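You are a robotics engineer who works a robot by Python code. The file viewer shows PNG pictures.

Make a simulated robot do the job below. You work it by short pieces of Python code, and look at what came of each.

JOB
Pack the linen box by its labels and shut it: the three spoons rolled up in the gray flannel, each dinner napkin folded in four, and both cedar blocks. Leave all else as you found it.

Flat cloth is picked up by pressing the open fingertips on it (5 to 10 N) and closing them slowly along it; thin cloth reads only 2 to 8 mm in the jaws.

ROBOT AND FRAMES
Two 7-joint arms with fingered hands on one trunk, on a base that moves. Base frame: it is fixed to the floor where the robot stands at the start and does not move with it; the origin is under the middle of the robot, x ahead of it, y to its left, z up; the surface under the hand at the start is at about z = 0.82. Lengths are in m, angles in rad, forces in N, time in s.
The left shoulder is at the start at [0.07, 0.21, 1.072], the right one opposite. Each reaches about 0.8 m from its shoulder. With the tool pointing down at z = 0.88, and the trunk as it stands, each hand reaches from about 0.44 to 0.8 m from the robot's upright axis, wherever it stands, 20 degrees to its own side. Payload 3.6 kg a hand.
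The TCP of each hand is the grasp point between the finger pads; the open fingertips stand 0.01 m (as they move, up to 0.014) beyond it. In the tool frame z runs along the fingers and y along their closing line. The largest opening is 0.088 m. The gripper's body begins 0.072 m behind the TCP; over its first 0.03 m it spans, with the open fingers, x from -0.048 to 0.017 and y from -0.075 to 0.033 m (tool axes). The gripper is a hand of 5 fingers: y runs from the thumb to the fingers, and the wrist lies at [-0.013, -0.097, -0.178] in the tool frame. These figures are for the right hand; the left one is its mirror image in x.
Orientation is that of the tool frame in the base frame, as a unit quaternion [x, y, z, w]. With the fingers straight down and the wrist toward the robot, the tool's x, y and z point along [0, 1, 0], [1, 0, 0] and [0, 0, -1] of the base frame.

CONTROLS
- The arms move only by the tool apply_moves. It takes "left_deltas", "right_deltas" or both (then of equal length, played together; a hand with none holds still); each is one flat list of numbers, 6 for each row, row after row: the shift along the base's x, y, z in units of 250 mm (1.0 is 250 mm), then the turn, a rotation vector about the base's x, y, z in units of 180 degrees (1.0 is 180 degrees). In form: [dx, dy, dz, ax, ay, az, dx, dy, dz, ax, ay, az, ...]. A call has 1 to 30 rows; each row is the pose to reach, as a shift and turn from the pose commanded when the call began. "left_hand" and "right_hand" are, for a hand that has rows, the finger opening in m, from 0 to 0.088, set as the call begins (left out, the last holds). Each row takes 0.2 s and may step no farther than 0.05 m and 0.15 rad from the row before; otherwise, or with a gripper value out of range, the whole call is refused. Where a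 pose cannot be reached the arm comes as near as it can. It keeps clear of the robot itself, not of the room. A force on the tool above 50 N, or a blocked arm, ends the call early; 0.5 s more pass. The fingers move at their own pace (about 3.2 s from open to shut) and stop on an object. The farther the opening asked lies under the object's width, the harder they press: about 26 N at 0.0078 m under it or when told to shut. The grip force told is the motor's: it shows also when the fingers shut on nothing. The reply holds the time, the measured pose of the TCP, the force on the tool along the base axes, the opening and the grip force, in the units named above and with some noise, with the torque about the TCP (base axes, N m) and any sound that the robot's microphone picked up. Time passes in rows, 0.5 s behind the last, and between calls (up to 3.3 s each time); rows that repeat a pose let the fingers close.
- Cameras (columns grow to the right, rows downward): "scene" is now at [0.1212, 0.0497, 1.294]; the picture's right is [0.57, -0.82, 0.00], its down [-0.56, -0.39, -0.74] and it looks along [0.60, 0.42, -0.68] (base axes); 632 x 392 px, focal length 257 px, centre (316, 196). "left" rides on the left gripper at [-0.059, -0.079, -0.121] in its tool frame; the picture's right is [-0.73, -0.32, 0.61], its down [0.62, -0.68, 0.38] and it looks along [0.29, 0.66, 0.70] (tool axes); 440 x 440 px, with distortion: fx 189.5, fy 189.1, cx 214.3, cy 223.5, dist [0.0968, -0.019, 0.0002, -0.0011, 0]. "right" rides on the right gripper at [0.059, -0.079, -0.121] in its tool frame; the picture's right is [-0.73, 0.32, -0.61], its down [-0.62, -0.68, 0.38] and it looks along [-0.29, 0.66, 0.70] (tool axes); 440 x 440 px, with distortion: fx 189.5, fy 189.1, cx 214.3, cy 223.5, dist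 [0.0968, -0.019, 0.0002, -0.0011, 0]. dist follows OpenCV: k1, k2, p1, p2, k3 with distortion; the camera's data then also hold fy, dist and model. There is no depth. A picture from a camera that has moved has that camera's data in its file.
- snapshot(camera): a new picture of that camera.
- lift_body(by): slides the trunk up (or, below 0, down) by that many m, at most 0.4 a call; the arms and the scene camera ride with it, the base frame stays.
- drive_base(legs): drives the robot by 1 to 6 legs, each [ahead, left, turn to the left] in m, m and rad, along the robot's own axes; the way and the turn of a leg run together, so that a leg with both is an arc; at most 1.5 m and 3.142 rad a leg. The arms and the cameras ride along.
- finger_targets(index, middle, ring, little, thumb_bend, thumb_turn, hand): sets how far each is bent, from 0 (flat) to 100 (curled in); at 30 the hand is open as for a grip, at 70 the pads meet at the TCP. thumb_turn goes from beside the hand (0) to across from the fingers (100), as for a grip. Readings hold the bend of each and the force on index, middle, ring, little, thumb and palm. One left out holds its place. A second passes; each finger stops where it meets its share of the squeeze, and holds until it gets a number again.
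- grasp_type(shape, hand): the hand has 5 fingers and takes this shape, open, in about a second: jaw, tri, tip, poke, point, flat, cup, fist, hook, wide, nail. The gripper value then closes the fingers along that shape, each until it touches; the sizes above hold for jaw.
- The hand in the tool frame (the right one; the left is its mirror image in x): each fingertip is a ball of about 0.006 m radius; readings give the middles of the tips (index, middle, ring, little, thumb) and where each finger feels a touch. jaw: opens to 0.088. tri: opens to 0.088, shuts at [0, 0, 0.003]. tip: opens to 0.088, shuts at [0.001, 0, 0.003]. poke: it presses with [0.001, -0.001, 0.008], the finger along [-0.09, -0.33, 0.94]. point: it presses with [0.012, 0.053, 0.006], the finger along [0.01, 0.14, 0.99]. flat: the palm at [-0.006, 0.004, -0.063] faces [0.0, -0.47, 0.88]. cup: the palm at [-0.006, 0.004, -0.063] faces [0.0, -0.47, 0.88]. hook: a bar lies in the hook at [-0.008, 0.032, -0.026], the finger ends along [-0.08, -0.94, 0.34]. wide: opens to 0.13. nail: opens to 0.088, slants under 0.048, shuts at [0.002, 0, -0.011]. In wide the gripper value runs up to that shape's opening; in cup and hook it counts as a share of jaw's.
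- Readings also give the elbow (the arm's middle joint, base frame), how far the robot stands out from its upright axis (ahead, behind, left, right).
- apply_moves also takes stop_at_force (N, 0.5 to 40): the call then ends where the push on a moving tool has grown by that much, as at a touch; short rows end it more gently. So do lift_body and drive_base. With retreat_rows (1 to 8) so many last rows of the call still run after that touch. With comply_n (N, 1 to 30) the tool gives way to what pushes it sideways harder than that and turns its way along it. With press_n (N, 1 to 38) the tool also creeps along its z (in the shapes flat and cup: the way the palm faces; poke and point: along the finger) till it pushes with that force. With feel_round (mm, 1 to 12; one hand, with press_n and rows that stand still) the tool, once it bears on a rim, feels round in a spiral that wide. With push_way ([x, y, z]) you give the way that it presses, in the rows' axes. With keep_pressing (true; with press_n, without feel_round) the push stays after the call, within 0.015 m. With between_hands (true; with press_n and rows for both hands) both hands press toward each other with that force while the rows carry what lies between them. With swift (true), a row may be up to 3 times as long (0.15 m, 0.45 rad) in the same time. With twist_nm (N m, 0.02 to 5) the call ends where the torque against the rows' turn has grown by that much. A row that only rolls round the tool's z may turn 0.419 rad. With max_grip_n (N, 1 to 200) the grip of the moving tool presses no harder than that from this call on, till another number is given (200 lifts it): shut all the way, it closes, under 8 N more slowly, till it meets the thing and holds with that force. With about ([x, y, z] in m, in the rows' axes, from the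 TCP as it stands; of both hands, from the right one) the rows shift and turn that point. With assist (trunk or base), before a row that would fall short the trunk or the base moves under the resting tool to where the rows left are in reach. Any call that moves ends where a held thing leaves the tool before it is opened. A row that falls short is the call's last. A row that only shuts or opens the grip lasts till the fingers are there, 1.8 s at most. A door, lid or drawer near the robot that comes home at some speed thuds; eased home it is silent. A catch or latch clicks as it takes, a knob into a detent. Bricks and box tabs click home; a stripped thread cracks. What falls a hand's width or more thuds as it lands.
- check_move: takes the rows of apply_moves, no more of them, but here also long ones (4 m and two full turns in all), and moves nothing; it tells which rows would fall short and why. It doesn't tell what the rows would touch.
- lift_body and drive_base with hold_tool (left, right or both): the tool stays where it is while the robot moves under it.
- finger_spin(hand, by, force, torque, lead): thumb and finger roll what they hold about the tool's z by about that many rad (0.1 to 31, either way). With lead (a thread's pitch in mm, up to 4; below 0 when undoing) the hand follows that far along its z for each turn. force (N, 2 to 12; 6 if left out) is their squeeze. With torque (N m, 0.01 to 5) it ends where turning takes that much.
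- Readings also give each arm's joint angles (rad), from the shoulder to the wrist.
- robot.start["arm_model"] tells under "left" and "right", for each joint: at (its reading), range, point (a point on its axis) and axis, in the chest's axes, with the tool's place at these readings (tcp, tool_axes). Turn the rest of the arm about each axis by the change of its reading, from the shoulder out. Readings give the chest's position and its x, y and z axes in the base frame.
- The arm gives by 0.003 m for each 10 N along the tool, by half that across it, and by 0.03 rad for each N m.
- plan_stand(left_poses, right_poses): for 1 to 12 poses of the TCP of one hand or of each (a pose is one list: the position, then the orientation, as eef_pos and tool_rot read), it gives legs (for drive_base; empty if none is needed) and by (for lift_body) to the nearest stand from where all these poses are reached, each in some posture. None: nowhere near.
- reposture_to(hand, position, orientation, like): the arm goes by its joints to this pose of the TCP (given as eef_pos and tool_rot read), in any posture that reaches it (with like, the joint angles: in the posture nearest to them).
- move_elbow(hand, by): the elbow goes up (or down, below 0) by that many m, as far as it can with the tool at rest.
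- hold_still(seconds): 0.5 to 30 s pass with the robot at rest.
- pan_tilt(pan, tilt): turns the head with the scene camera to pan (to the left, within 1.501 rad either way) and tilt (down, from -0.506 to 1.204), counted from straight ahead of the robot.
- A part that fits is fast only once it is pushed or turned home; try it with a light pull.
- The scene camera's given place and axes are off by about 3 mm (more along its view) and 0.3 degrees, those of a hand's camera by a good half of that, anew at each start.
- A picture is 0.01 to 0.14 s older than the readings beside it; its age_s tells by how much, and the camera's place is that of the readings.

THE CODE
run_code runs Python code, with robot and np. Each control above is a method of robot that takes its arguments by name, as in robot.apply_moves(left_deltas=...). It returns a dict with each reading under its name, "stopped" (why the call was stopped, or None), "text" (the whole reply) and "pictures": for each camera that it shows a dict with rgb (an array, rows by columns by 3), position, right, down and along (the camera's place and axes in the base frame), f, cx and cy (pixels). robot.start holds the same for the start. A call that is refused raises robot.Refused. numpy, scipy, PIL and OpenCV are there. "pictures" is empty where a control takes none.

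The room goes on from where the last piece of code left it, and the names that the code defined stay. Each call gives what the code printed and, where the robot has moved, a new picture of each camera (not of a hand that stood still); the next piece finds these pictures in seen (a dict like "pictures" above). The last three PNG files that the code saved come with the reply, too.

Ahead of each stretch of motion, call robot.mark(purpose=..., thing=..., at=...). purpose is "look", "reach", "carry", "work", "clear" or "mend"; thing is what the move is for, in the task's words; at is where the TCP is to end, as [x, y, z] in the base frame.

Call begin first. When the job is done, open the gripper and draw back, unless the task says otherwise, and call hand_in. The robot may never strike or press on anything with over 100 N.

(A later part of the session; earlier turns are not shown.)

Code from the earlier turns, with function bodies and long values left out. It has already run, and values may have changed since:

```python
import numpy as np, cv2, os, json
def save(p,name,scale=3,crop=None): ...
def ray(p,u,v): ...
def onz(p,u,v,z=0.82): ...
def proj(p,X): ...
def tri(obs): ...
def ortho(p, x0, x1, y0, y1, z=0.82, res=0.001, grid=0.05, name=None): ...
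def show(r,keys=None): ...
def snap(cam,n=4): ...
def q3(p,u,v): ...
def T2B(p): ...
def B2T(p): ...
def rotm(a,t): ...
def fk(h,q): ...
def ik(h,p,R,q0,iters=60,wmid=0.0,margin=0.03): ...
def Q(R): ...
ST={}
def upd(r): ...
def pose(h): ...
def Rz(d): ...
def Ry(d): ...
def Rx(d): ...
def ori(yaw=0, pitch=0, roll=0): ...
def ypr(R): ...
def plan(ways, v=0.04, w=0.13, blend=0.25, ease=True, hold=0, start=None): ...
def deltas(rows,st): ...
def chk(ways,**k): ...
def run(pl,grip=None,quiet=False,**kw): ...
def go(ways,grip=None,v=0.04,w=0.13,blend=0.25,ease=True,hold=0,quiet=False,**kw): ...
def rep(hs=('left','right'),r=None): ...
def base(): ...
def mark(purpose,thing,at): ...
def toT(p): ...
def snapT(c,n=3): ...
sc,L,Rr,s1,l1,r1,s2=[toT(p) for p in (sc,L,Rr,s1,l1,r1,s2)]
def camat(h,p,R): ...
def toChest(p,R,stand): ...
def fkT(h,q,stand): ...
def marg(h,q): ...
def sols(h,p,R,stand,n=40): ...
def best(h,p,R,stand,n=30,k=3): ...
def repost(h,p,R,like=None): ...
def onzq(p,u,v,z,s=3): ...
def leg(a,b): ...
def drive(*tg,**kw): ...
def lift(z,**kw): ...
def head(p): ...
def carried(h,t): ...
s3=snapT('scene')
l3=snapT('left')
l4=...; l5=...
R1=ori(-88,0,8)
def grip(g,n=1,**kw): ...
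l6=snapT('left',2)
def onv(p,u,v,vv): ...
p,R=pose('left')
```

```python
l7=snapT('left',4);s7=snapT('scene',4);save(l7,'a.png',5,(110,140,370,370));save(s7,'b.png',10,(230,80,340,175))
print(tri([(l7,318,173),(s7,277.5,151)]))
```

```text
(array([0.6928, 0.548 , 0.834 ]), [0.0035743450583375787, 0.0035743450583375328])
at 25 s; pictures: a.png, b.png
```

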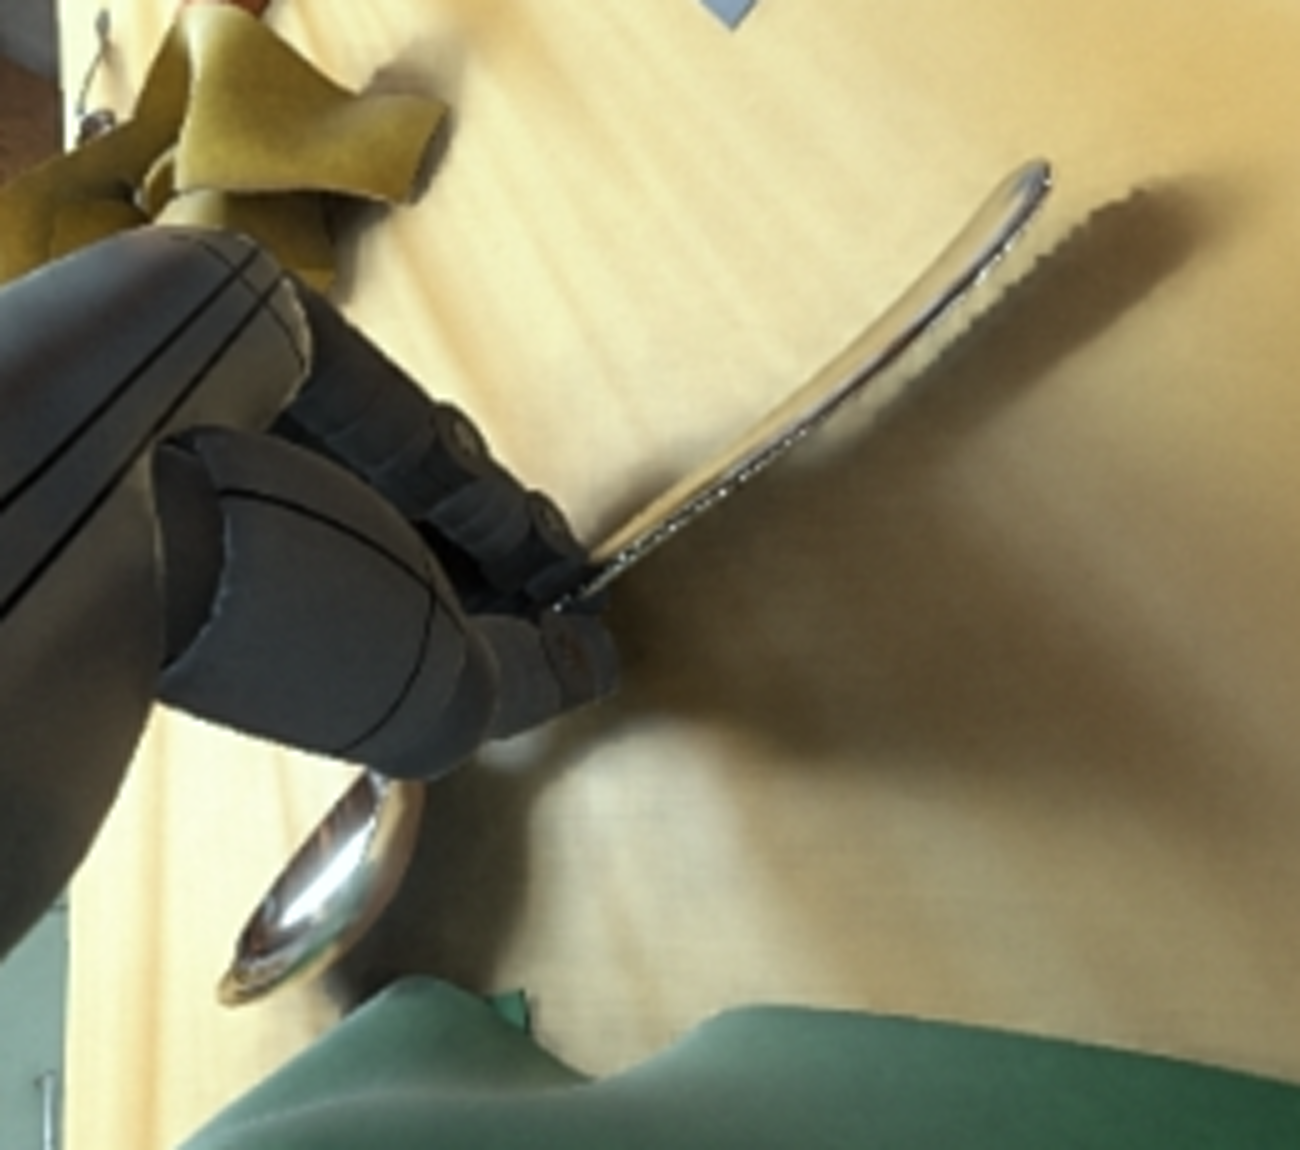

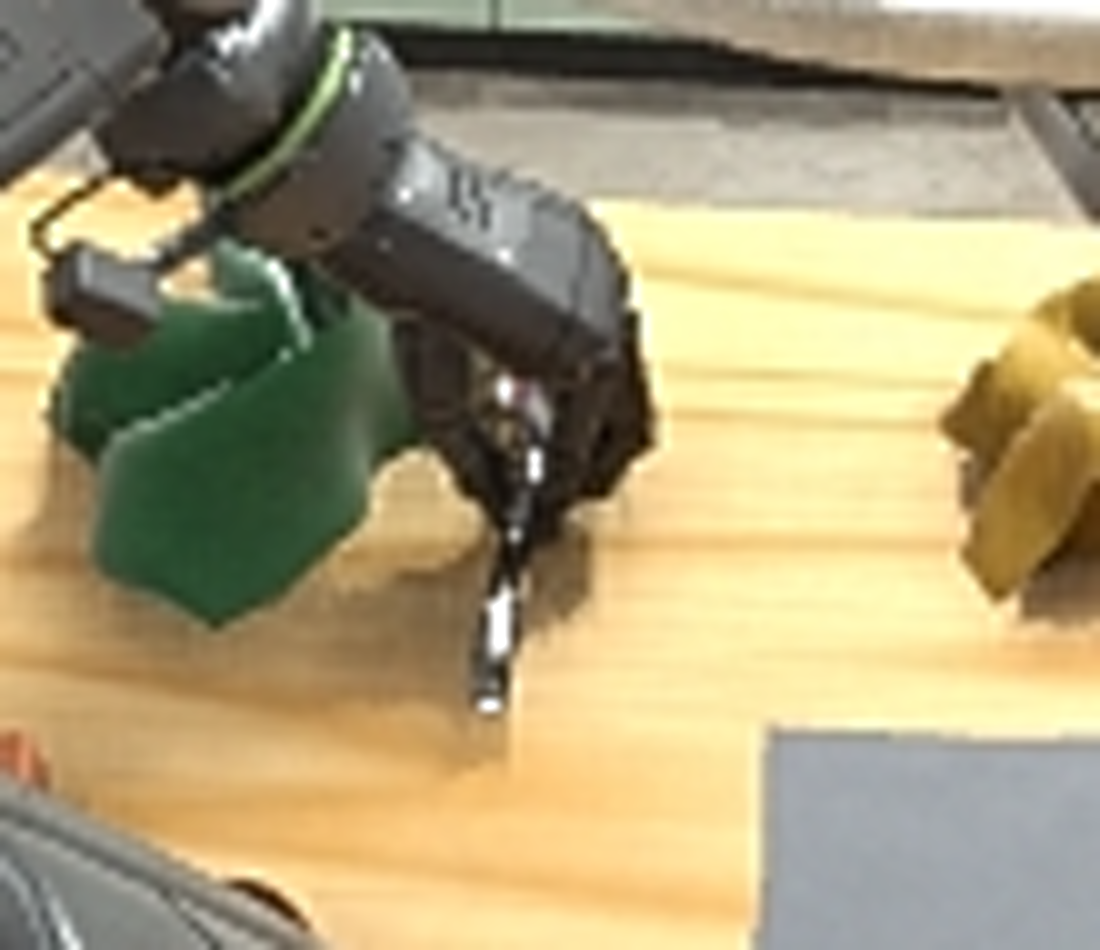

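```python
w=[((0.785,0.545,0.86),R1),((0.69,0.43,0.875),ori(-45,0,8)),((0.615,0.328,0.865),ori(0,0,8)),((0.615,0.328,0.838),ori(0,0,8))]
chk({'left':w},v=0.03,w=0.1)
best('left',*w[-1],base());
```

```text
left hand would fall short: row 16, 17, 18, 19 (row 16: joint 1, 6 at its end (1 is at the shoulder); short by 0.016 m and 0.105 rad; another posture of the arm reaches the last pose; with assist the robot looks for a place from which the rows are in reach)
left fingertips at the last pose, as now bent (base frame): [[0.576, 0.391, 0.834], [0.578, 0.405, 0.836], [0.574, 0.418, 0.84], [0.574, 0.43, 0.852], [0.567, 0.395, 0.836]]
    [-0.64, 2.27, -0.15, 2.21, -2.24, 1.01, -0.79] m 0.29 el [0.54 0.47 1.27]
    [1.87, -0.35, 2.28, 2.21, -0.64, -0.47, -1.43] m 0.05 el [0.33 0.18 1.19]
    [1.85, -0.36, 2.26, 2.21, 2.48, 0.49, 1.74] m 0.04 el [0.33 0.18 1.19]
at 25 s; pictures: scene
```

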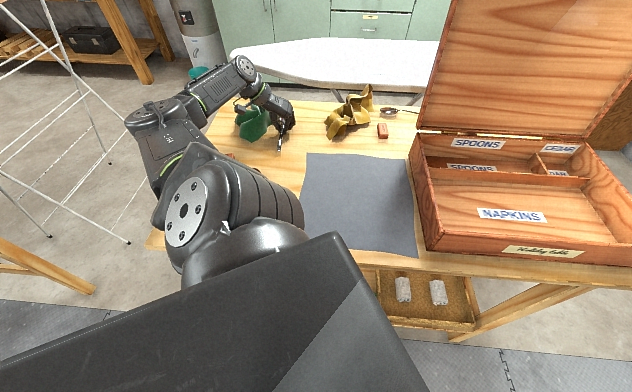

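```python
for d in (0.06,0.1,0.14,0.18):
    print(d)
    w2=[((0.74,0.49,0.875-d/2),ori(-70,0,8))]+[(np.array(p)-[0,0,d],R) for p,R in w[1:]]
    chk({'left':w2},v=0.03,w=0.1)
    best('left',*w2[-1],base(),k=4);
```

```text
0.06
every row is in reach
left fingertips at the last pose, as now bent (base frame): [[0.576, 0.391, 0.774], [0.578, 0.405, 0.776], [0.574, 0.418, 0.78], [0.574, 0.43, 0.792], [0.567, 0.395, 0.776]]
    [1.74, -0.27, 2.38, 2.11, -0.34, -0.46, -1.65] m 0.13 el [0.35 0.18 1.16]
    [1.69, -0.32, 2.32, 2.11, 2.71, 0.49, 1.64] m 0.08 el [0.34 0.18 1.14]
    [0.34, -0.36, 0.87, 2.11, -0.65, -1.36, -0.07] m 0.04 el [0.24 0.33 0.85]
    [-1.11, 1.82, 0.41, 2.11, 0.68, -1.32, 2.12] m 0.04 el [0.56 0.54 1.14]
0.1
left hand would fall short: row 16 (row 16: joint 6 at its end (1 is at the shoulder); short by 0.004 m and 0.017 rad; another posture of the arm reaches the last pose; with assist the robot looks for a place from which the rows are in reach)
left fingertips at the last pose, as now bent (base frame): [[0.576, 0.391, 0.734], [0.578, 0.405, 0.736], [0.574, 0.418, 0.74], [0.574, 0.43, 0.752], [0.567, 0.395, 0.736]]
    [1.59, -0.29, 2.36, 2.02, -0.3, -0.48, -1.57] m 0.11 el [0.35 0.18 1.11]
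    [1.56, 1.33, -2.33, 2.02, -2.55, 1.31, -1.02] m 0.10 el [0.56 0.53 1.11]
    [1.25, 1.37, -1.97, 2.02, 0.56, -1.35, 2.05] m 0.06 el [0.56 0.55 1.09]
    [0.26, -0.34, 0.85, 2.02, -0.61, -1.27, 0.03] m 0.06 el [0.24 0.35 0.84]
0.14
every row is in reach
left fingertips at the last pose, as now bent (base frame): [[0.576, 0.391, 0.694], [0.578, 0.405, 0.696], [0.574, 0.418, 0.7], [0.574, 0.43, 0.712], [0.567, 0.395, 0.696]]
    [1.4, 1.25, -2.27, 1.92, 0.54, -1.24, 2.21] m 0.17 el [0.57 0.51 1.09]
    [0.16, -0.29, 0.79, 1.92, -0.57, -1.2, 0.16] m 0.11 el [0.24 0.38 0.83]
    [-0.0, -0.09, 0.57, 1.92, 2.67, 1.33, -2.73] m 0.08 el [0.26 0.45 0.82]
    [0.79, 1.31, -1.56, 1.92, -2.68, 1.34, -1.11] m 0.08 el [0.55 0.55 1.05]
0.18
every row is in reach
left fingertips at the last pose, as now bent (base frame): [[0.576, 0.391, 0.654], [0.578, 0.405, 0.656], [0.574, 0.418, 0.66], [0.574, 0.43, 0.672], [0.567, 0.395, 0.656]]
    [0.03, -0.17, 0.65, 1.8, 2.62, 1.16, -2.76] m 0.23 el [0.25 0.43 0.82]
    [0.06, -0.21, 0.71, 1.8, -0.54, -1.14, 0.33] m 0.19 el [0.24 0.41 0.82]
    [1.35, -0.27, 2.36, 1.8, -0.12, -0.43, -1.59] m 0.14 el [0.35 0.19 1.04]
    [0.61, 1.22, -1.41, 1.8, -2.75, 1.29, -1.11] m 0.11 el [0.54 0.54 1.02]
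at 25 s; pictures: scene
```

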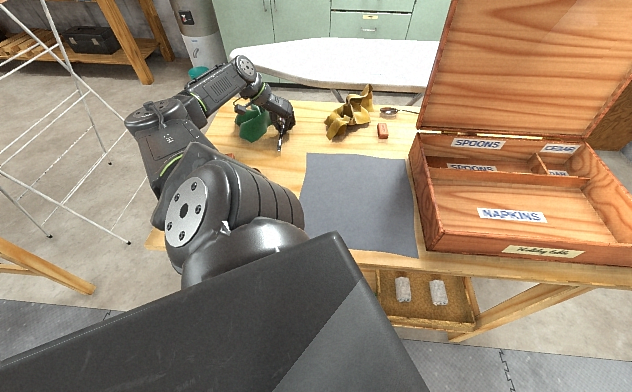

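```python
mark('carry','first spoon',[0.615,0.328,0.838])
r=lift(1.19)
w=[((0.69,0.43,0.885),ori(-45,0,8)),((0.615,0.328,0.87),ori(0,0,8)),((0.615,0.328,0.838),ori(0,0,8))]
chk({'left':w},v=0.03,w=0.1)
```

```text
t 26.6 stopped None []
left [0.7849 0.5449 0.892 ] ypr [-88.2   0.2   8. ] F [ 0.1 -0.2 -1.1] w 0.0 gf 13.6 ff [2.3, 0.0, 0.9, 0.3, 0.0, 0.0] q [-0.9, 1.14, 0.96, 1.07, 1.96, -1.22, -1.52] el [0.48 0.68 1.1 ]
right [ 0.0753 -0.0701  0.9422] ypr [-15.6  20.4   0. ] F [-0.2  0.  -0.7] w 0.0878 gf 0.2 ff [0.0, 0.0, 0.0, 0.0, 0.0, 0.1] q [1.78, 1.04, -1.99, 2.0, 1.52, -1.03, 0.18] el [-0.23 -0.01  1.21]
base [  0.047   0.43  -60.759   1.19 ]
every row is in reach
left fingertips at the last pose, as now bent (base frame): [[0.574, 0.39, 0.835], [0.576, 0.405, 0.837], [0.571, 0.418, 0.841], [0.57, 0.43, 0.853], [0.572, 0.398, 0.837]]
at 27 s; pictures: scene, right, left
```

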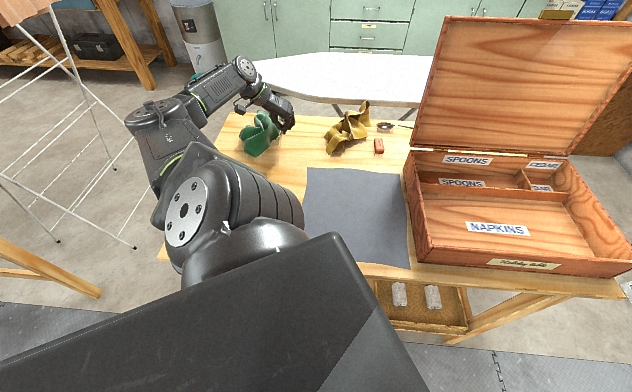

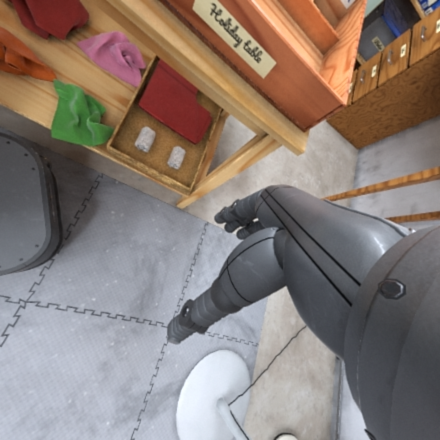

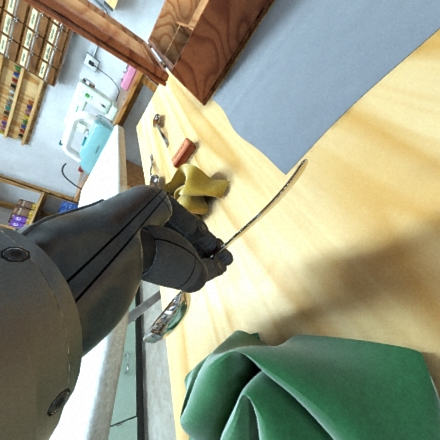

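```python
w=[((0.69,0.43,0.885),ori(-45,0,8)),((0.615,0.328,0.868),ori(0,0,6))]
r=go({'left':w},v=0.025,w=0.1)
l8=snapT('left',3);s8=snapT('scene',3);save(l8,'a.png',3);save(s8,'b.png',7,(270,90,430,250))
```

```text
t 31.4 stopped None ["left joints allow a turn about the tool's z of: [4.189, -1.745]"]
left [0.6155 0.3277 0.8679] ypr [-0.2  0.1  6.2] F [-0.2 -0.2 -0.4] w 0.0 gf 13.7 ff [3.9, 0.0, 0.7, 0.8, 1.1, 0.0] q [-0.86, 1.74, 0.26, 2.19, 0.68, -1.36, 2.05] el [0.56 0.56 1.2 ]
at 31 s; pictures: scene, left, a.png, b.png
```

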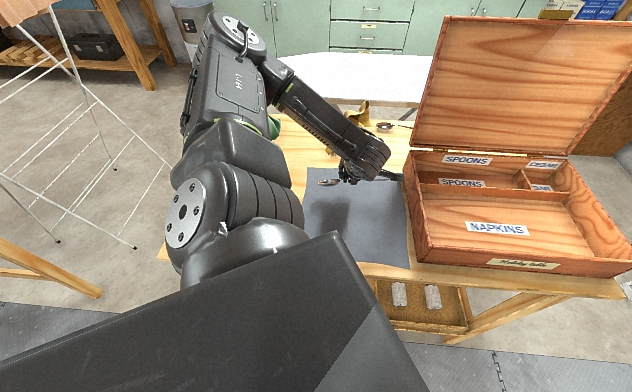

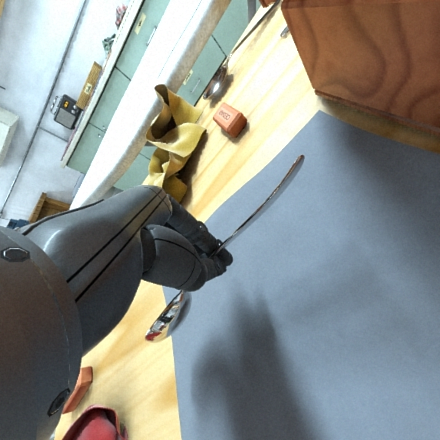

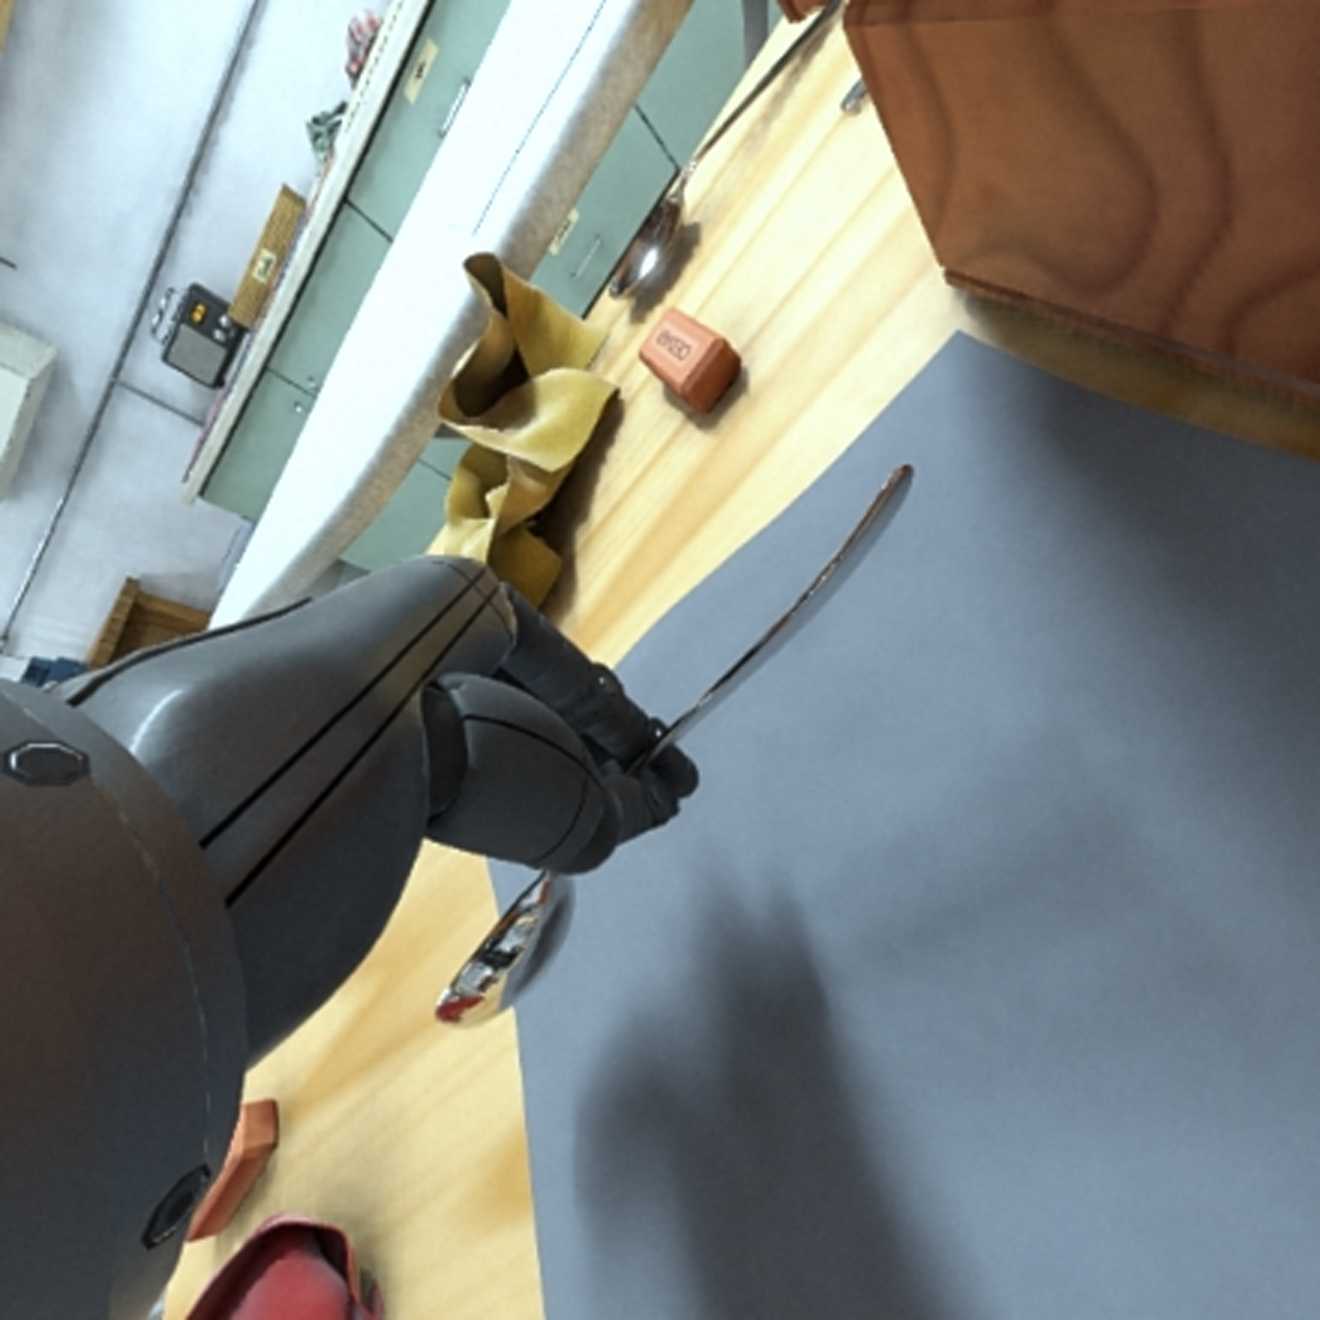

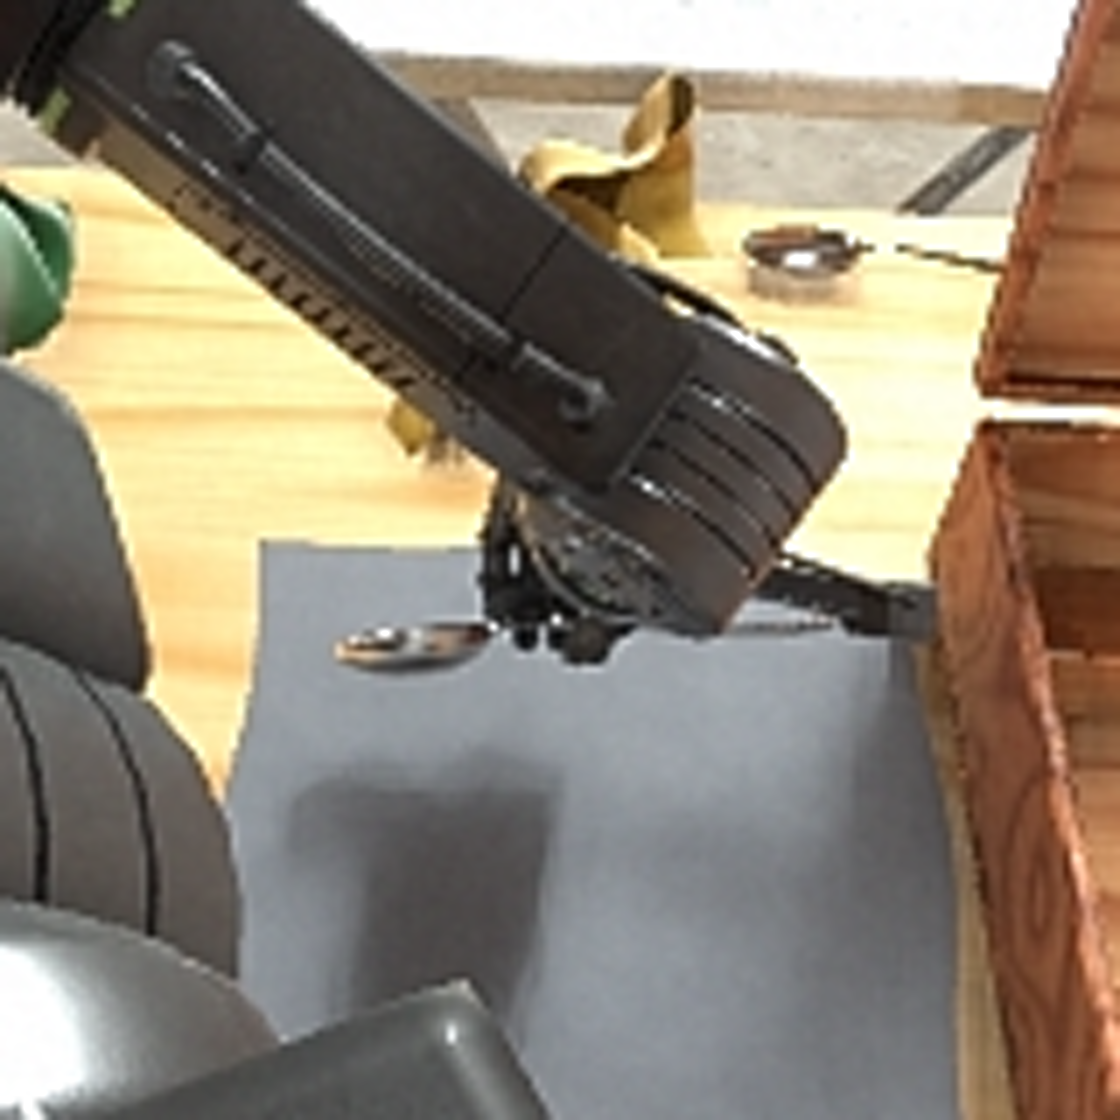

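```python
Rp=ori(-3,0,6)
r=go({'left':[((0.617,0.328,0.836),Rp)]},v=0.012)
mark('clear','first spoon',[0.617,0.328,0.9])
r=grip({'left':0.034},n=5)
r=go({'left':[((0.625,0.33,0.87),Rp),((0.68,0.33,0.93),ori(-10,0,0))]},v=0.025)
l9=snapT('left',3);s9=snapT('scene',3);save(l9,'a.png',3);ortho(l9,0.5,0.75,0.15,0.5,z=0.83,res=0.0004,grid=0.02,name='b.png');
```

```text
t 32.7 stopped None ["left joints allow a turn about the tool's z of: [2.967, -1.571]"]
left [0.6169 0.3285 0.836 ] ypr [-2.6  0.2  6.1] F [-0.3 -0.1 -0.6] w 0.0 gf 14.0 ff [3.8, 0.1, 0.9, 0.4, 0.9, 0.0] q [-0.95, 1.9, 0.17, 2.13, 0.63, -1.2, 2.21] el [0.57 0.53 1.22]
t 35.1 stopped None ["left joints allow a turn about the tool's z of: [2.967, -1.571]"]
left [0.6168 0.3284 0.8361] ypr [-2.6  0.2  6.1] F [-0.2 -0.1 -0.3] w 0.0329 gf 0.1 ff [0.0, 0.0, 0.0, 0.0, 0.0, 0.1] q [-0.96, 1.9, 0.17, 2.13, 0.63, -1.2, 2.21] el [0.57 0.53 1.22]
t 37.2 stopped None ["left joints allow a turn about the tool's z of: [2.793, -2.443]"]
left [0.68   0.3295 0.9299] ypr [-10.2  -0.3  -0.3] F [-0.5 -0.6 -0.5] w 0.0329 gf 0.1 ff [0.0, 0.1, 0.2, 0.0, 0.1, 0.1] q [-0.16, 2.02, -0.48, 2.1, 0.79, -0.83, 1.93] el [0.53 0.57 1.3 ]
at 37 s; pictures: scene, left, a.png, b.png
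```

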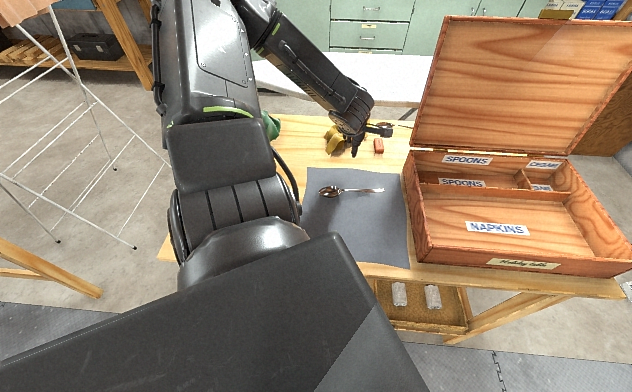

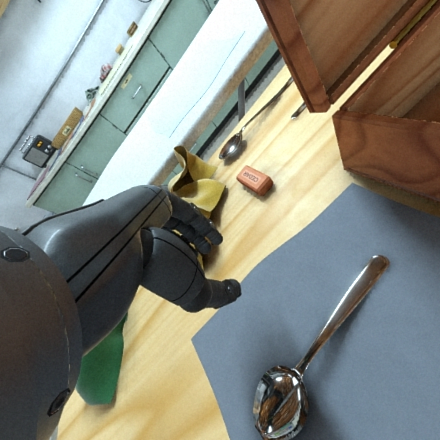

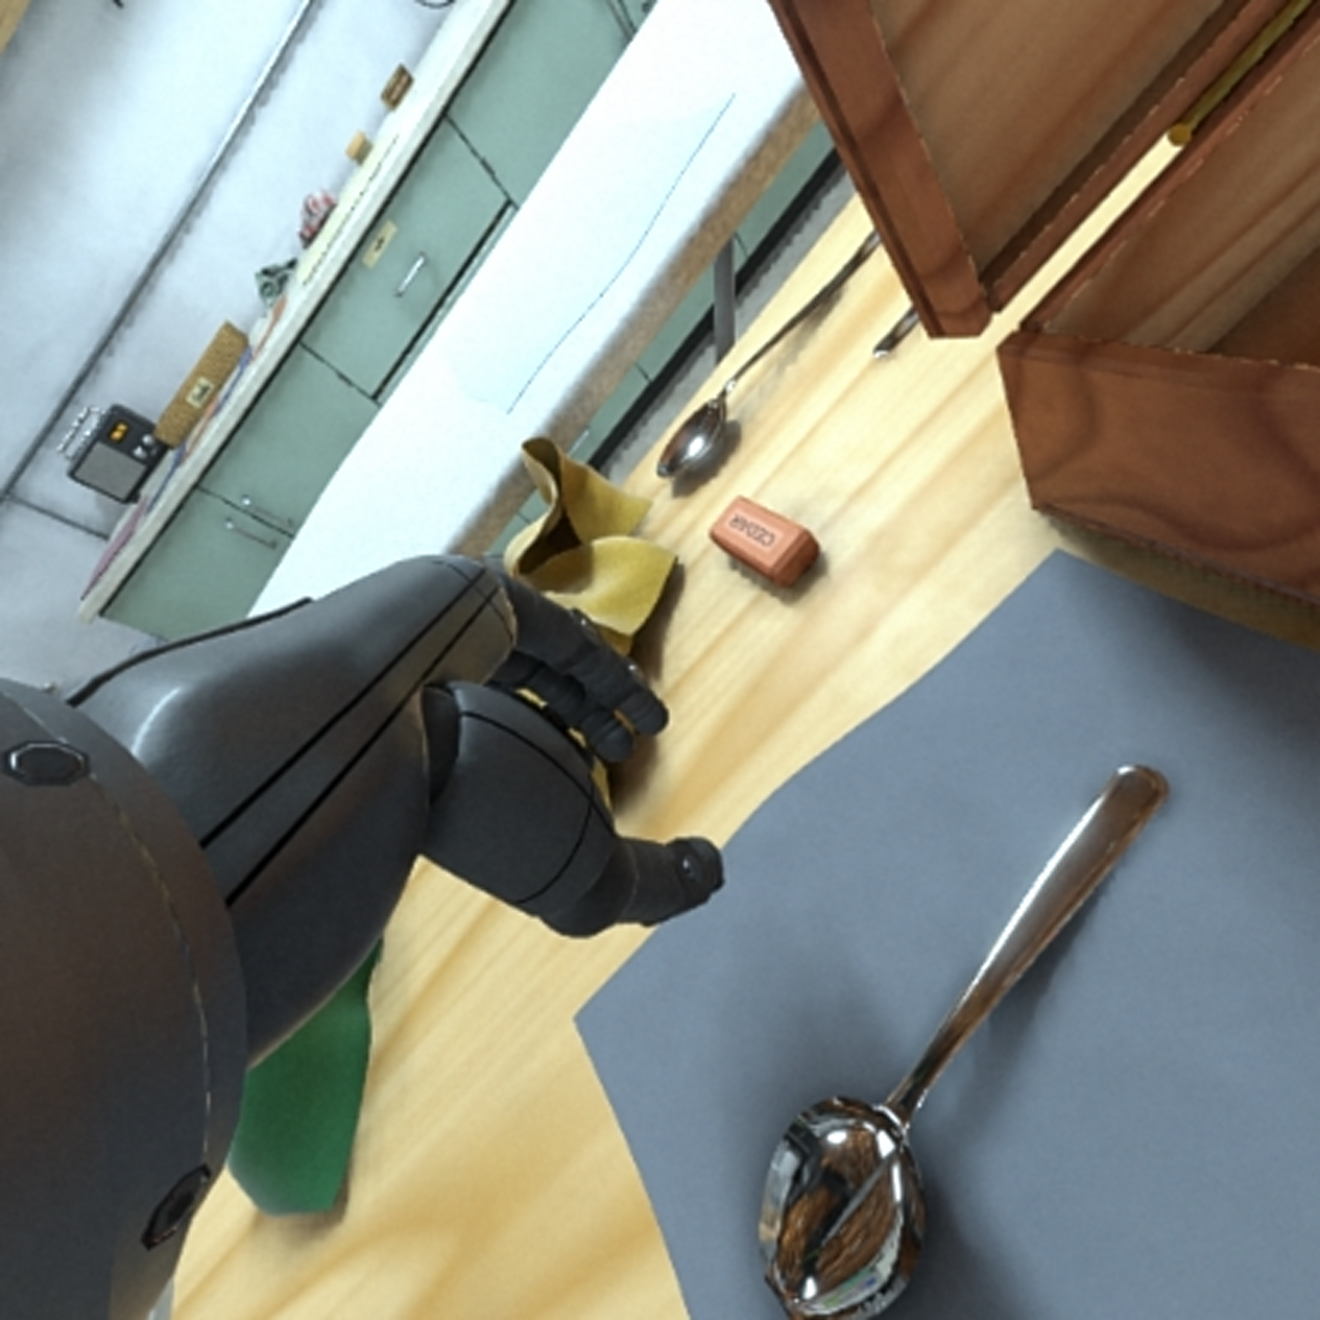

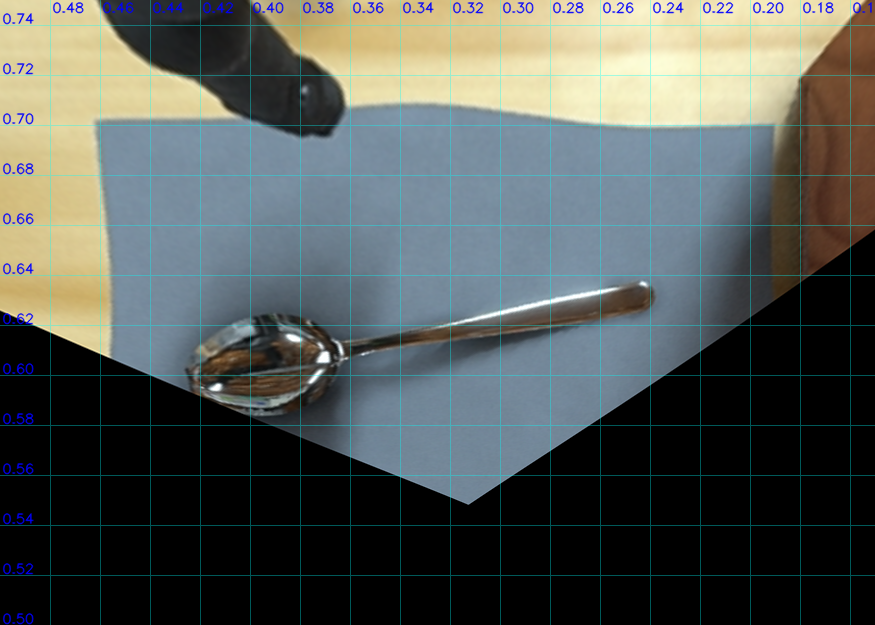

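```python
print('sp2 neck',tri([q3(l9,727,388),q3(l8,686,175),q3(l5,505,560)]),tri([q3(l9,727,388),(s8,270+872/7-.5,90+246/7-.5)]))
print('sp2 tip',tri([q3(l9,660,473),q3(l8,612,292),(s8,270+742/7-.5,90+245/7-.5)]))
print('sp3 tail',tri([q3(l9,877,355),q3(l4,683,556),q3(l5,536,477)]))
print('lid corner',tri([q3(l9,933,336),q3(l4,714,459),q3(l5,527,324)]))
def sdbox(P,c,hs,R=np.eye(3)):
    d=np.abs((P-c)@R)-hs;return np.linalg.norm(np.maximum(d,0),axis=-1)+np.minimum(d.max(-1),0)
la=np.radians(15)
LIDR=Ry(15);LIDC=np.array([0.738,-0.0385,0.905])+0.1535*np.array([np.sin(la),0,np.cos(la)])
def sd_lid(P): return sdbox(P,LIDC,np.array([0.011,0.213,0.154]),LIDR)
def sd_box(P): return sdbox(P,np.array([0.571,-0.0385,0.86]),np.array([0.153,0.213,0.04]))
HS=np.array([[0.0126,-0.097,-0.178,0.055],[0.0125,-0.064,-0.134,0.04],[-0.064,-0.088,-0.13,0.024],[-0.06,-0.112,-0.16,0.018],[-0.03,-0.08,-0.135,0.015],
 [0.0,-0.04,-0.095,0.022],[0.028,-0.04,-0.095,0.022],[0,0.01,-0.075,0.018],[0.03,0.01,-0.075,0.018],[0,-0.03,-0.05,0.016],[0.0,0.03,-0.04,0.012],[0.036,0.03,-0.04,0.012],[0,-0.024,0,0.008],[0,0.024,0,0.008]])
def spheres(h,P,R,pts=None):
    c=HS[:,:3]*([1,1,1] if h=='left' else [-1,1,1]);C=P+c@R.T;rad=HS[:,3]
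    if pts is not None:
        t=np.linspace(0,1,8)[:,None];C=np.vstack([C,pts[3]+(pts[5]-pts[3])*t,pts[1]+(pts[3]-pts[1])*t]);rad=np.r_[rad,[0.05]*8,[0.06]*8]
    return C,rad
def clear(h,P,R,pts=None):
    C,rad=spheres(h,np.array(P),R,pts);d=np.minimum(sd_lid(C),sd_box(C))-rad;return d.min(),int(d.argmin())
def armclear(h):
    P,R,pts=fkT(h,ST[h+'_joint angles'],base());return clear(h,P,R,pts)
def scan(P,sh):
    res=[]
    for yw in (5,-10,-20,-30,-45,-60):
        for pt in (-20,-10,0,10,20):
            for ro in (0,-10,-20,-30):
                R=ori(yw,pt,ro);W=P+R@HS[0,:3];d=np.linalg.norm(W-sh)
                pts=np.array([sh,sh,sh,(sh+W)/2+[0,0.03,0],W,W,W])
                c=clear('left',P,R,pts)
                if d<0.592 and c[0]>0.008: res.append((abs(yw)+abs(ro)*1.0+0.5*abs(pt),yw,pt,ro,round(d,3),round(c[0],3),c[1]))
    for x in sorted(res)[:10]: print('  ',x)
for sh in ([0.272,0.472,1.03],[0.285,0.36,1.03]):
    for nm,P in [('sp2',[0.919,0.165,0.836]),('sp3',[0.855,0.11,0.83]),('sp3b',[0.855,0.085,0.83])]:
        print(nm,sh);scan(np.array(P),np.array(sh))
```

```text
sp2 neck (array([0.9195, 0.1821, 0.8364]), [0.0020403137768806572, 0.0016028832748024352, 0.0034470565323993065]) (array([0.8916, 0.1917, 0.857 ]), [0.00033322866046623685, 0.00033322866046649516])
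sp2 tip (array([0.9185, 0.2469, 0.8365]), [0.0012673382495207862, 0.0013922440948218612, 0.0024420218722919843])
sp3 tail (array([0.8537, 0.1298, 0.8254]), [0.003437735617510256, 0.003272395902674141, 0.0003255890142917171])
lid corner (array([0.7467, 0.1749, 0.9038]), [0.0018563620086673347, 0.0020775944077808133, 0.0003923731400621487])
sp2 [0.272, 0.472, 1.03]
   (35.0, 5, 0, -30, np.float64(0.585), np.float64(0.011), 3)
   (45.0, -20, -10, -20, np.float64(0.589), np.float64(0.015), 3)
   (45.0, -10, -10, -30, np.float64(0.576), np.float64(0.017), 3)
   (55.0, -45, -20, 0, np.float64(0.584), np.float64(0.021), 2)
   (55.0, -20, -10, -30, np.float64(0.59), np.float64(0.033), 2)
   (60.0, -30, -20, -20, np.float64(0.578), np.float64(0.02), 2)
   (60.0, -20, -20, -30, np.float64(0.567), np.float64(0.019), 2)
   (70.0, -30, -20, -30, np.float64(0.584), np.float64(0.038), 2)
sp3 [0.272, 0.472, 1.03]
sp3b [0.272, 0.472, 1.03]
sp2 [0.285, 0.36, 1.03]
   (20.0, -10, 0, -10, np.float64(0.563), np.float64(0.008), 3)
   (25.0, 5, 0, -20, np.float64(0.548), np.float64(0.012), 3)
   (30.0, -20, 0, -10, np.float64(0.571), np.float64(0.008), 3)
   (30.0, -10, 0, -20, np.float64(0.562), np.float64(0.014), 3)
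   (30.0, 5, 10, -20, np.float64(0.577), np.float64(0.03), 20)
   (35.0, 5, 0, -30, np.float64(0.541), np.float64(0.011), 3)
   (40.0, -30, 0, -10, np.float64(0.582), np.float64(0.017), 3)
   (40.0, -20, 0, -20, np.float64(0.576), np.float64(0.027), 3)
   (40.0, -10, 0, -30, np.float64(0.563), np.float64(0.034), 3)
   (40.0, 5, 10, -30, np.float64(0.569), np.float64(0.037), 3)
sp3 [0.285, 0.36, 1.03]
   (50.0, -10, 20, -30, np.float64(0.577), np.float64(0.012), 3)
   (90.0, -60, -20, -20, np.float64(0.557), np.float64(0.008), 2)
   (100.0, -60, -20, -30, np.float64(0.574), np.float64(0.023), 2)
sp3b [0.285, 0.36, 1.03]
at 37 s; pictures: none, as the robot has not moved
```

```python
def bestc(h,p,R,stand,n=40,k=3,filt=None):
    so=sols(h,np.array(p),R,stand,n);so=[q for q in so if q[5]<0.3 and q[1]<1.57 and (filt is None or filt(q))];so.sort(key=lambda q:-marg(h,q));res=[]
    for q in so:
        if all(np.abs(q-x).max()>0.5 for x in res): res.append(q)
    for q in res[:k]:
        P,R_,pts=fkT(h,q,stand);print('   ',q.round(2).tolist(),'m %.2f'%marg(h,q),'el',pts[3].round(2),'clr %.3f %d'%clear(h,P,R_,pts))
    if not res: print('    none')
    return res
TIPP=np.array([-0.012,0.053,0.006])
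for SB in [(0.06,0.335,-60,1.06),(0.06,0.36,-66,1.06)]:
    print(SB)
    for nm,p,R in [('sp2',(0.92,0.155,0.836),ori(0,8,-20)),('sp2 up',(0.90,0.24,0.92),ori(0,5,-18)),('drag',np.array([0.855,0.115,0.826])-ori(-62,0,-8)@TIPP,ori(-62,0,-8)),('dragend',np.array([0.742,0.44,0.826])-ori(-45,0,0)@TIPP,ori(-45,0,0)),('regr',(0.75,0.34,0.836),ori(0,0,-7))]:
        print(' ',nm);bestc('left',p,R,SB)
    for z in (1.2,1.26):
        print('  place',z);bestc('left',(0.615,0.34,0.84),ori(0,0,-15),(*SB[:3],z))
```

```text
(0.06, 0.335, -60, 1.06)
  sp2
    [1.55, 1.01, -1.85, 0.47, 1.88, -0.82, 0.56] m 0.44 el [0.58 0.34 1.04] clr 0.029 20
    [1.46, 0.56, 1.59, 0.47, -1.14, -1.0, -0.01] m 0.41 el [0.56 0.26 1.03] clr 0.016 19
    [1.2, 0.95, -0.65, 0.47, 1.0, -1.04, 0.52] m 0.38 el [0.58 0.34 1.01] clr 0.029 20
  sp2 up
    [2.07, 0.51, 2.08, 1.02, -1.84, -0.81, -0.43] m 0.49 el [0.54 0.27 1.17] clr 0.031 2
    [2.06, 1.39, -2.06, 1.02, 1.51, -0.98, 0.78] m 0.43 el [0.57 0.46 1.08] clr 0.031 2
    [1.32, 1.4, -1.11, 1.02, 1.3, -1.11, 0.76] m 0.30 el [0.57 0.46 1.05] clr 0.031 2
  drag
    [1.33, 1.27, -1.41, 0.87, 2.01, -0.96, -0.56] m 0.45 el [0.58 0.42 1.03] clr 0.026 2
    [1.89, 1.2, -2.36, 0.87, 2.54, -0.81, -0.72] m 0.20 el [0.58 0.41 1.08] clr 0.026 2
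    [0.8, 1.08, -0.3, 0.87, 1.38, -1.24, -0.52] m 0.17 el [0.57 0.4  0.97] clr 0.026 2
  dragend
    [2.54, 0.77, 1.73, 1.77, -1.61, -1.04, -2.34] m 0.37 el [0.54 0.4  1.22] clr 0.234 23
    [-0.85, 0.7, 1.4, 1.77, 1.35, -1.38, -0.42] m 0.03 el [0.39 0.63 0.91] clr 0.236 22
  regr
    [1.99, 0.21, 1.97, 1.96, -1.0, -0.85, -1.43] m 0.55 el [0.49 0.19 1.17] clr 0.115 2
    [2.71, 0.62, 2.26, 1.96, 2.77, 0.23, 0.44] m 0.09 el [0.5  0.38 1.26] clr 0.115 2
    [-0.83, 1.04, 1.01, 1.96, 0.81, -1.34, 1.02] m 0.08 el [0.47 0.6  0.95] clr 0.115 2
  place 1.2
    [-0.6, 0.23, 0.78, 2.26, 0.39, -1.23, 0.73] m 0.19 el [0.28 0.55 0.94] clr 0.136 2
    [-1.03, 0.69, 0.66, 2.26, 0.36, -0.99, 1.37] m 0.12 el [0.36 0.64 1.06] clr 0.136 2
    [1.44, 0.06, 2.26, 2.26, -0.32, -1.38, -1.57] m 0.03 el [0.46 0.14 1.14] clr 0.136 2
  place 1.26
    [-0.68, 0.29, 0.63, 2.1, 0.31, -0.99, 0.86] m 0.41 el [0.28 0.57 1.02] clr 0.136 2
    [-0.35, -0.05, 0.89, 2.1, 0.31, -1.14, 0.33] m 0.27 el [0.24 0.46 0.96] clr 0.136 2
    [1.21, -0.02, 2.29, 2.1, -0.14, -1.34, -1.44] m 0.07 el [0.43 0.15 1.13] clr 0.136 2
(0.06, 0.36, -66, 1.06)
  sp2
    [1.48, 1.15, -1.67, 0.53, 1.72, -0.85, 0.62] m 0.50 el [0.58 0.35 1.04] clr 0.031 20
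    [1.2, 1.11, -0.92, 0.53, 1.25, -0.98, 0.6] m 0.43 el [0.58 0.35 1.02] clr 0.031 20
    [1.7, 0.7, 2.23, 0.53, -1.89, -0.8, -0.06] m 0.34 el [0.56 0.27 1.07] clr 0.018 19
  sp2 up
    [2.17, 0.62, 2.1, 1.05, -1.97, -0.74, -0.41] m 0.47 el [0.54 0.28 1.18] clr 0.031 2
    [2.12, 1.52, -2.04, 1.05, 1.41, -1.04, 0.8] m 0.37 el [0.57 0.47 1.07] clr 0.031 2
    [1.49, 0.52, 1.35, 1.05, -0.9, -1.34, -0.31] m 0.07 el [0.54 0.23 1.04] clr 0.031 2
  drag
    [1.73, 1.37, -2.02, 0.9, 2.27, -0.86, -0.61] m 0.54 el [0.58 0.42 1.06] clr 0.026 2
    [0.71, 1.27, -0.46, 0.9, 1.64, -1.11, -0.49] m 0.30 el [0.58 0.42 1.  ] clr 0.026 2
    [1.83, 0.62, 2.16, 0.9, -1.53, -1.17, -1.48] m 0.24 el [0.55 0.25 1.1 ] clr 0.026 2
  dragend
    [2.61, 0.81, 1.61, 1.79, -1.59, -1.06, -2.35] m 0.36 el [0.54 0.39 1.22] clr 0.234 23
    [-1.04, 0.62, 1.46, 1.79, 1.43, -1.27, -0.39] m 0.11 el [0.38 0.65 0.94] clr 0.235 22
  regr
    [2.16, 0.35, 2.0, 1.98, -1.01, -0.71, -1.57] m 0.54 el [0.49 0.22 1.2 ] clr 0.115 2
    [2.66, 0.59, 2.13, 1.98, -0.66, -0.29, -2.31] m 0.31 el [0.5  0.35 1.26] clr 0.114 2
    [1.49, 0.17, 1.67, 1.98, -0.84, -1.29, -1.07] m 0.13 el [0.47 0.14 1.03] clr 0.068 29
  place 1.2
    [-0.74, 0.28, 0.8, 2.27, 0.39, -1.16, 0.91] m 0.24 el [0.3  0.59 0.97] clr 0.136 2
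    [2.27, 0.9, 2.39, 2.27, -0.35, -1.0, -2.64] m 0.18 el [0.57 0.35 1.29] clr 0.136 2
    [1.44, 0.16, 2.28, 2.27, -0.31, -1.38, -1.57] m 0.03 el [0.46 0.14 1.14] clr 0.136 2
  place 1.26
    [-0.78, 0.31, 0.65, 2.11, 0.28, -0.96, 1.01] m 0.38 el [0.3  0.6  1.03] clr 0.136 2
    [0.07, -0.28, 1.34, 2.11, 0.23, -1.27, -0.15] m 0.12 el [0.24 0.33 0.95] clr 0.136 2
    [-1.06, 0.69, 0.51, 2.11, 0.16, -0.85, 1.61] m 0.09 el [0.39 0.64 1.12] clr 0.136 2
at 37 s; pictures: none, as the robot has not moved
```

```python
tgp=np.array([0.795,0.39,1.08]);tgR=ori(-62,0,-5)
res=bestc('left',tgp,tgR,base(),n=80,k=6)
res=[q for q in res if q[0]>0.3 and q[2]<0]
print(res)
if res:
    qg=res[0];q0=np.array(ST['left_joint angles'])
    for t in np.linspace(0,1,7):
        P,R,pts=fkT('left',q0+(qg-q0)*t,base());print(P.round(2),clear('left',P,R,pts))
```

```text
[2.39, 0.57, 2.01, 1.26, -1.92, -1.2, -1.68] m 0.21 el [0.51 0.41 1.36] clr 0.179 10
    [-1.04, 1.45, 1.37, 1.26, 1.76, -1.31, -0.43] m 0.10 el [0.53 0.63 1.18] clr 0.179 10
[]
at 37 s; pictures: none, as the robot has not moved
```

```python
for tgp,tgR in [((0.83,0.33,1.03),ori(-55,0,-5)),((0.82,0.34,1.03),ori(-30,0,0)),((0.82,0.33,1.02),ori(-62,0,-4))]:
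    print(tgp)
    res=bestc('left',tgp,tgR,base(),n=60,k=4,filt=lambda q:q[0]>0.3 and q[2]<0)
    if res:
        qg=res[0];q0=np.array(ST['left_joint angles'])
        for t in np.linspace(0,1,7):
            P,R,pts=fkT('left',q0+(qg-q0)*t,base());print(P.round(2),np.round(clear('left',P,R,pts),3))
```

```text
(0.83, 0.33, 1.03)
    [1.73, 1.51, -1.67, 1.12, 1.84, -1.03, -0.34] m 0.38 el [0.55 0.58 1.19] clr 0.132 10
    [1.15, 1.51, -1.04, 1.12, 1.78, -1.07, -0.33] m 0.34 el [0.55 0.58 1.18] clr 0.132 10
    [2.29, 1.5, -2.31, 1.12, 1.92, -0.99, -0.35] m 0.26 el [0.55 0.58 1.2 ] clr 0.132 10
    [0.55, 1.42, -0.27, 1.12, 1.6, -1.18, -0.31] m 0.24 el [0.55 0.58 1.16] clr 0.132 10
[0.68 0.33 0.93] [ 0.144 10.   ]
[0.73 0.37 0.95] [0.17 2.  ]
[0.76 0.4  0.95] [0.17 2.  ]
[0.78 0.4  0.95] [0.175 2.   ]
[0.79 0.39 0.96] [0.177 2.   ]
[0.81 0.36 0.98] [ 0.163 10.   ]
[0.83 0.33 1.03] [ 0.132 10.   ]
(0.82, 0.34, 1.03)
    none
(0.82, 0.33, 1.02)
    [2.12, 1.51, -2.14, 1.13, 1.96, -1.02, -0.5] m 0.40 el [0.55 0.58 1.19] clr 0.126 10
    [1.55, 1.52, -1.52, 1.13, 1.9, -1.05, -0.48] m 0.37 el [0.55 0.58 1.19] clr 0.126 10
    [0.97, 1.51, -0.88, 1.13, 1.84, -1.08, -0.47] m 0.33 el [0.55 0.58 1.18] clr 0.126 10
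[0.68 0.33 0.93] [ 0.144 10.   ]
[0.73 0.38 0.94] [0.176 2.   ]
[0.75 0.41 0.94] [0.183 2.   ]
[0.76 0.41 0.93] [0.189 2.   ]
[0.77 0.39 0.93] [0.187 2.   ]
[0.79 0.36 0.96] [ 0.152 10.   ]
[0.82 0.33 1.02] [ 0.126 10.   ]
at 37 s; pictures: none, as the robot has not moved
```

```python
mark('reach','third spoon',[0.82,0.33,1.02])
r=repost('left',np.array((0.82,0.33,1.02)),ori(-62,0,-4),[1.55,1.52,-1.52,1.13,1.9,-1.05,-0.48])
l10=snapT('left',3);save(l10,'a.png',3)
```

```text
t 40.2 stopped None []
left [0.8207 0.3304 1.0197] ypr [-62.   0.  -4.] F [ 0.5  0.  -0.4] w 0.0329 gf 0.0 ff [0.0, 0.1, 0.0, 0.0, 0.0, 0.0] q [1.21, 1.54, -1.18, 1.16, 1.89, -1.03, -0.48] el [0.55 0.59 1.18]
at 40 s; pictures: scene, left, a.png
```

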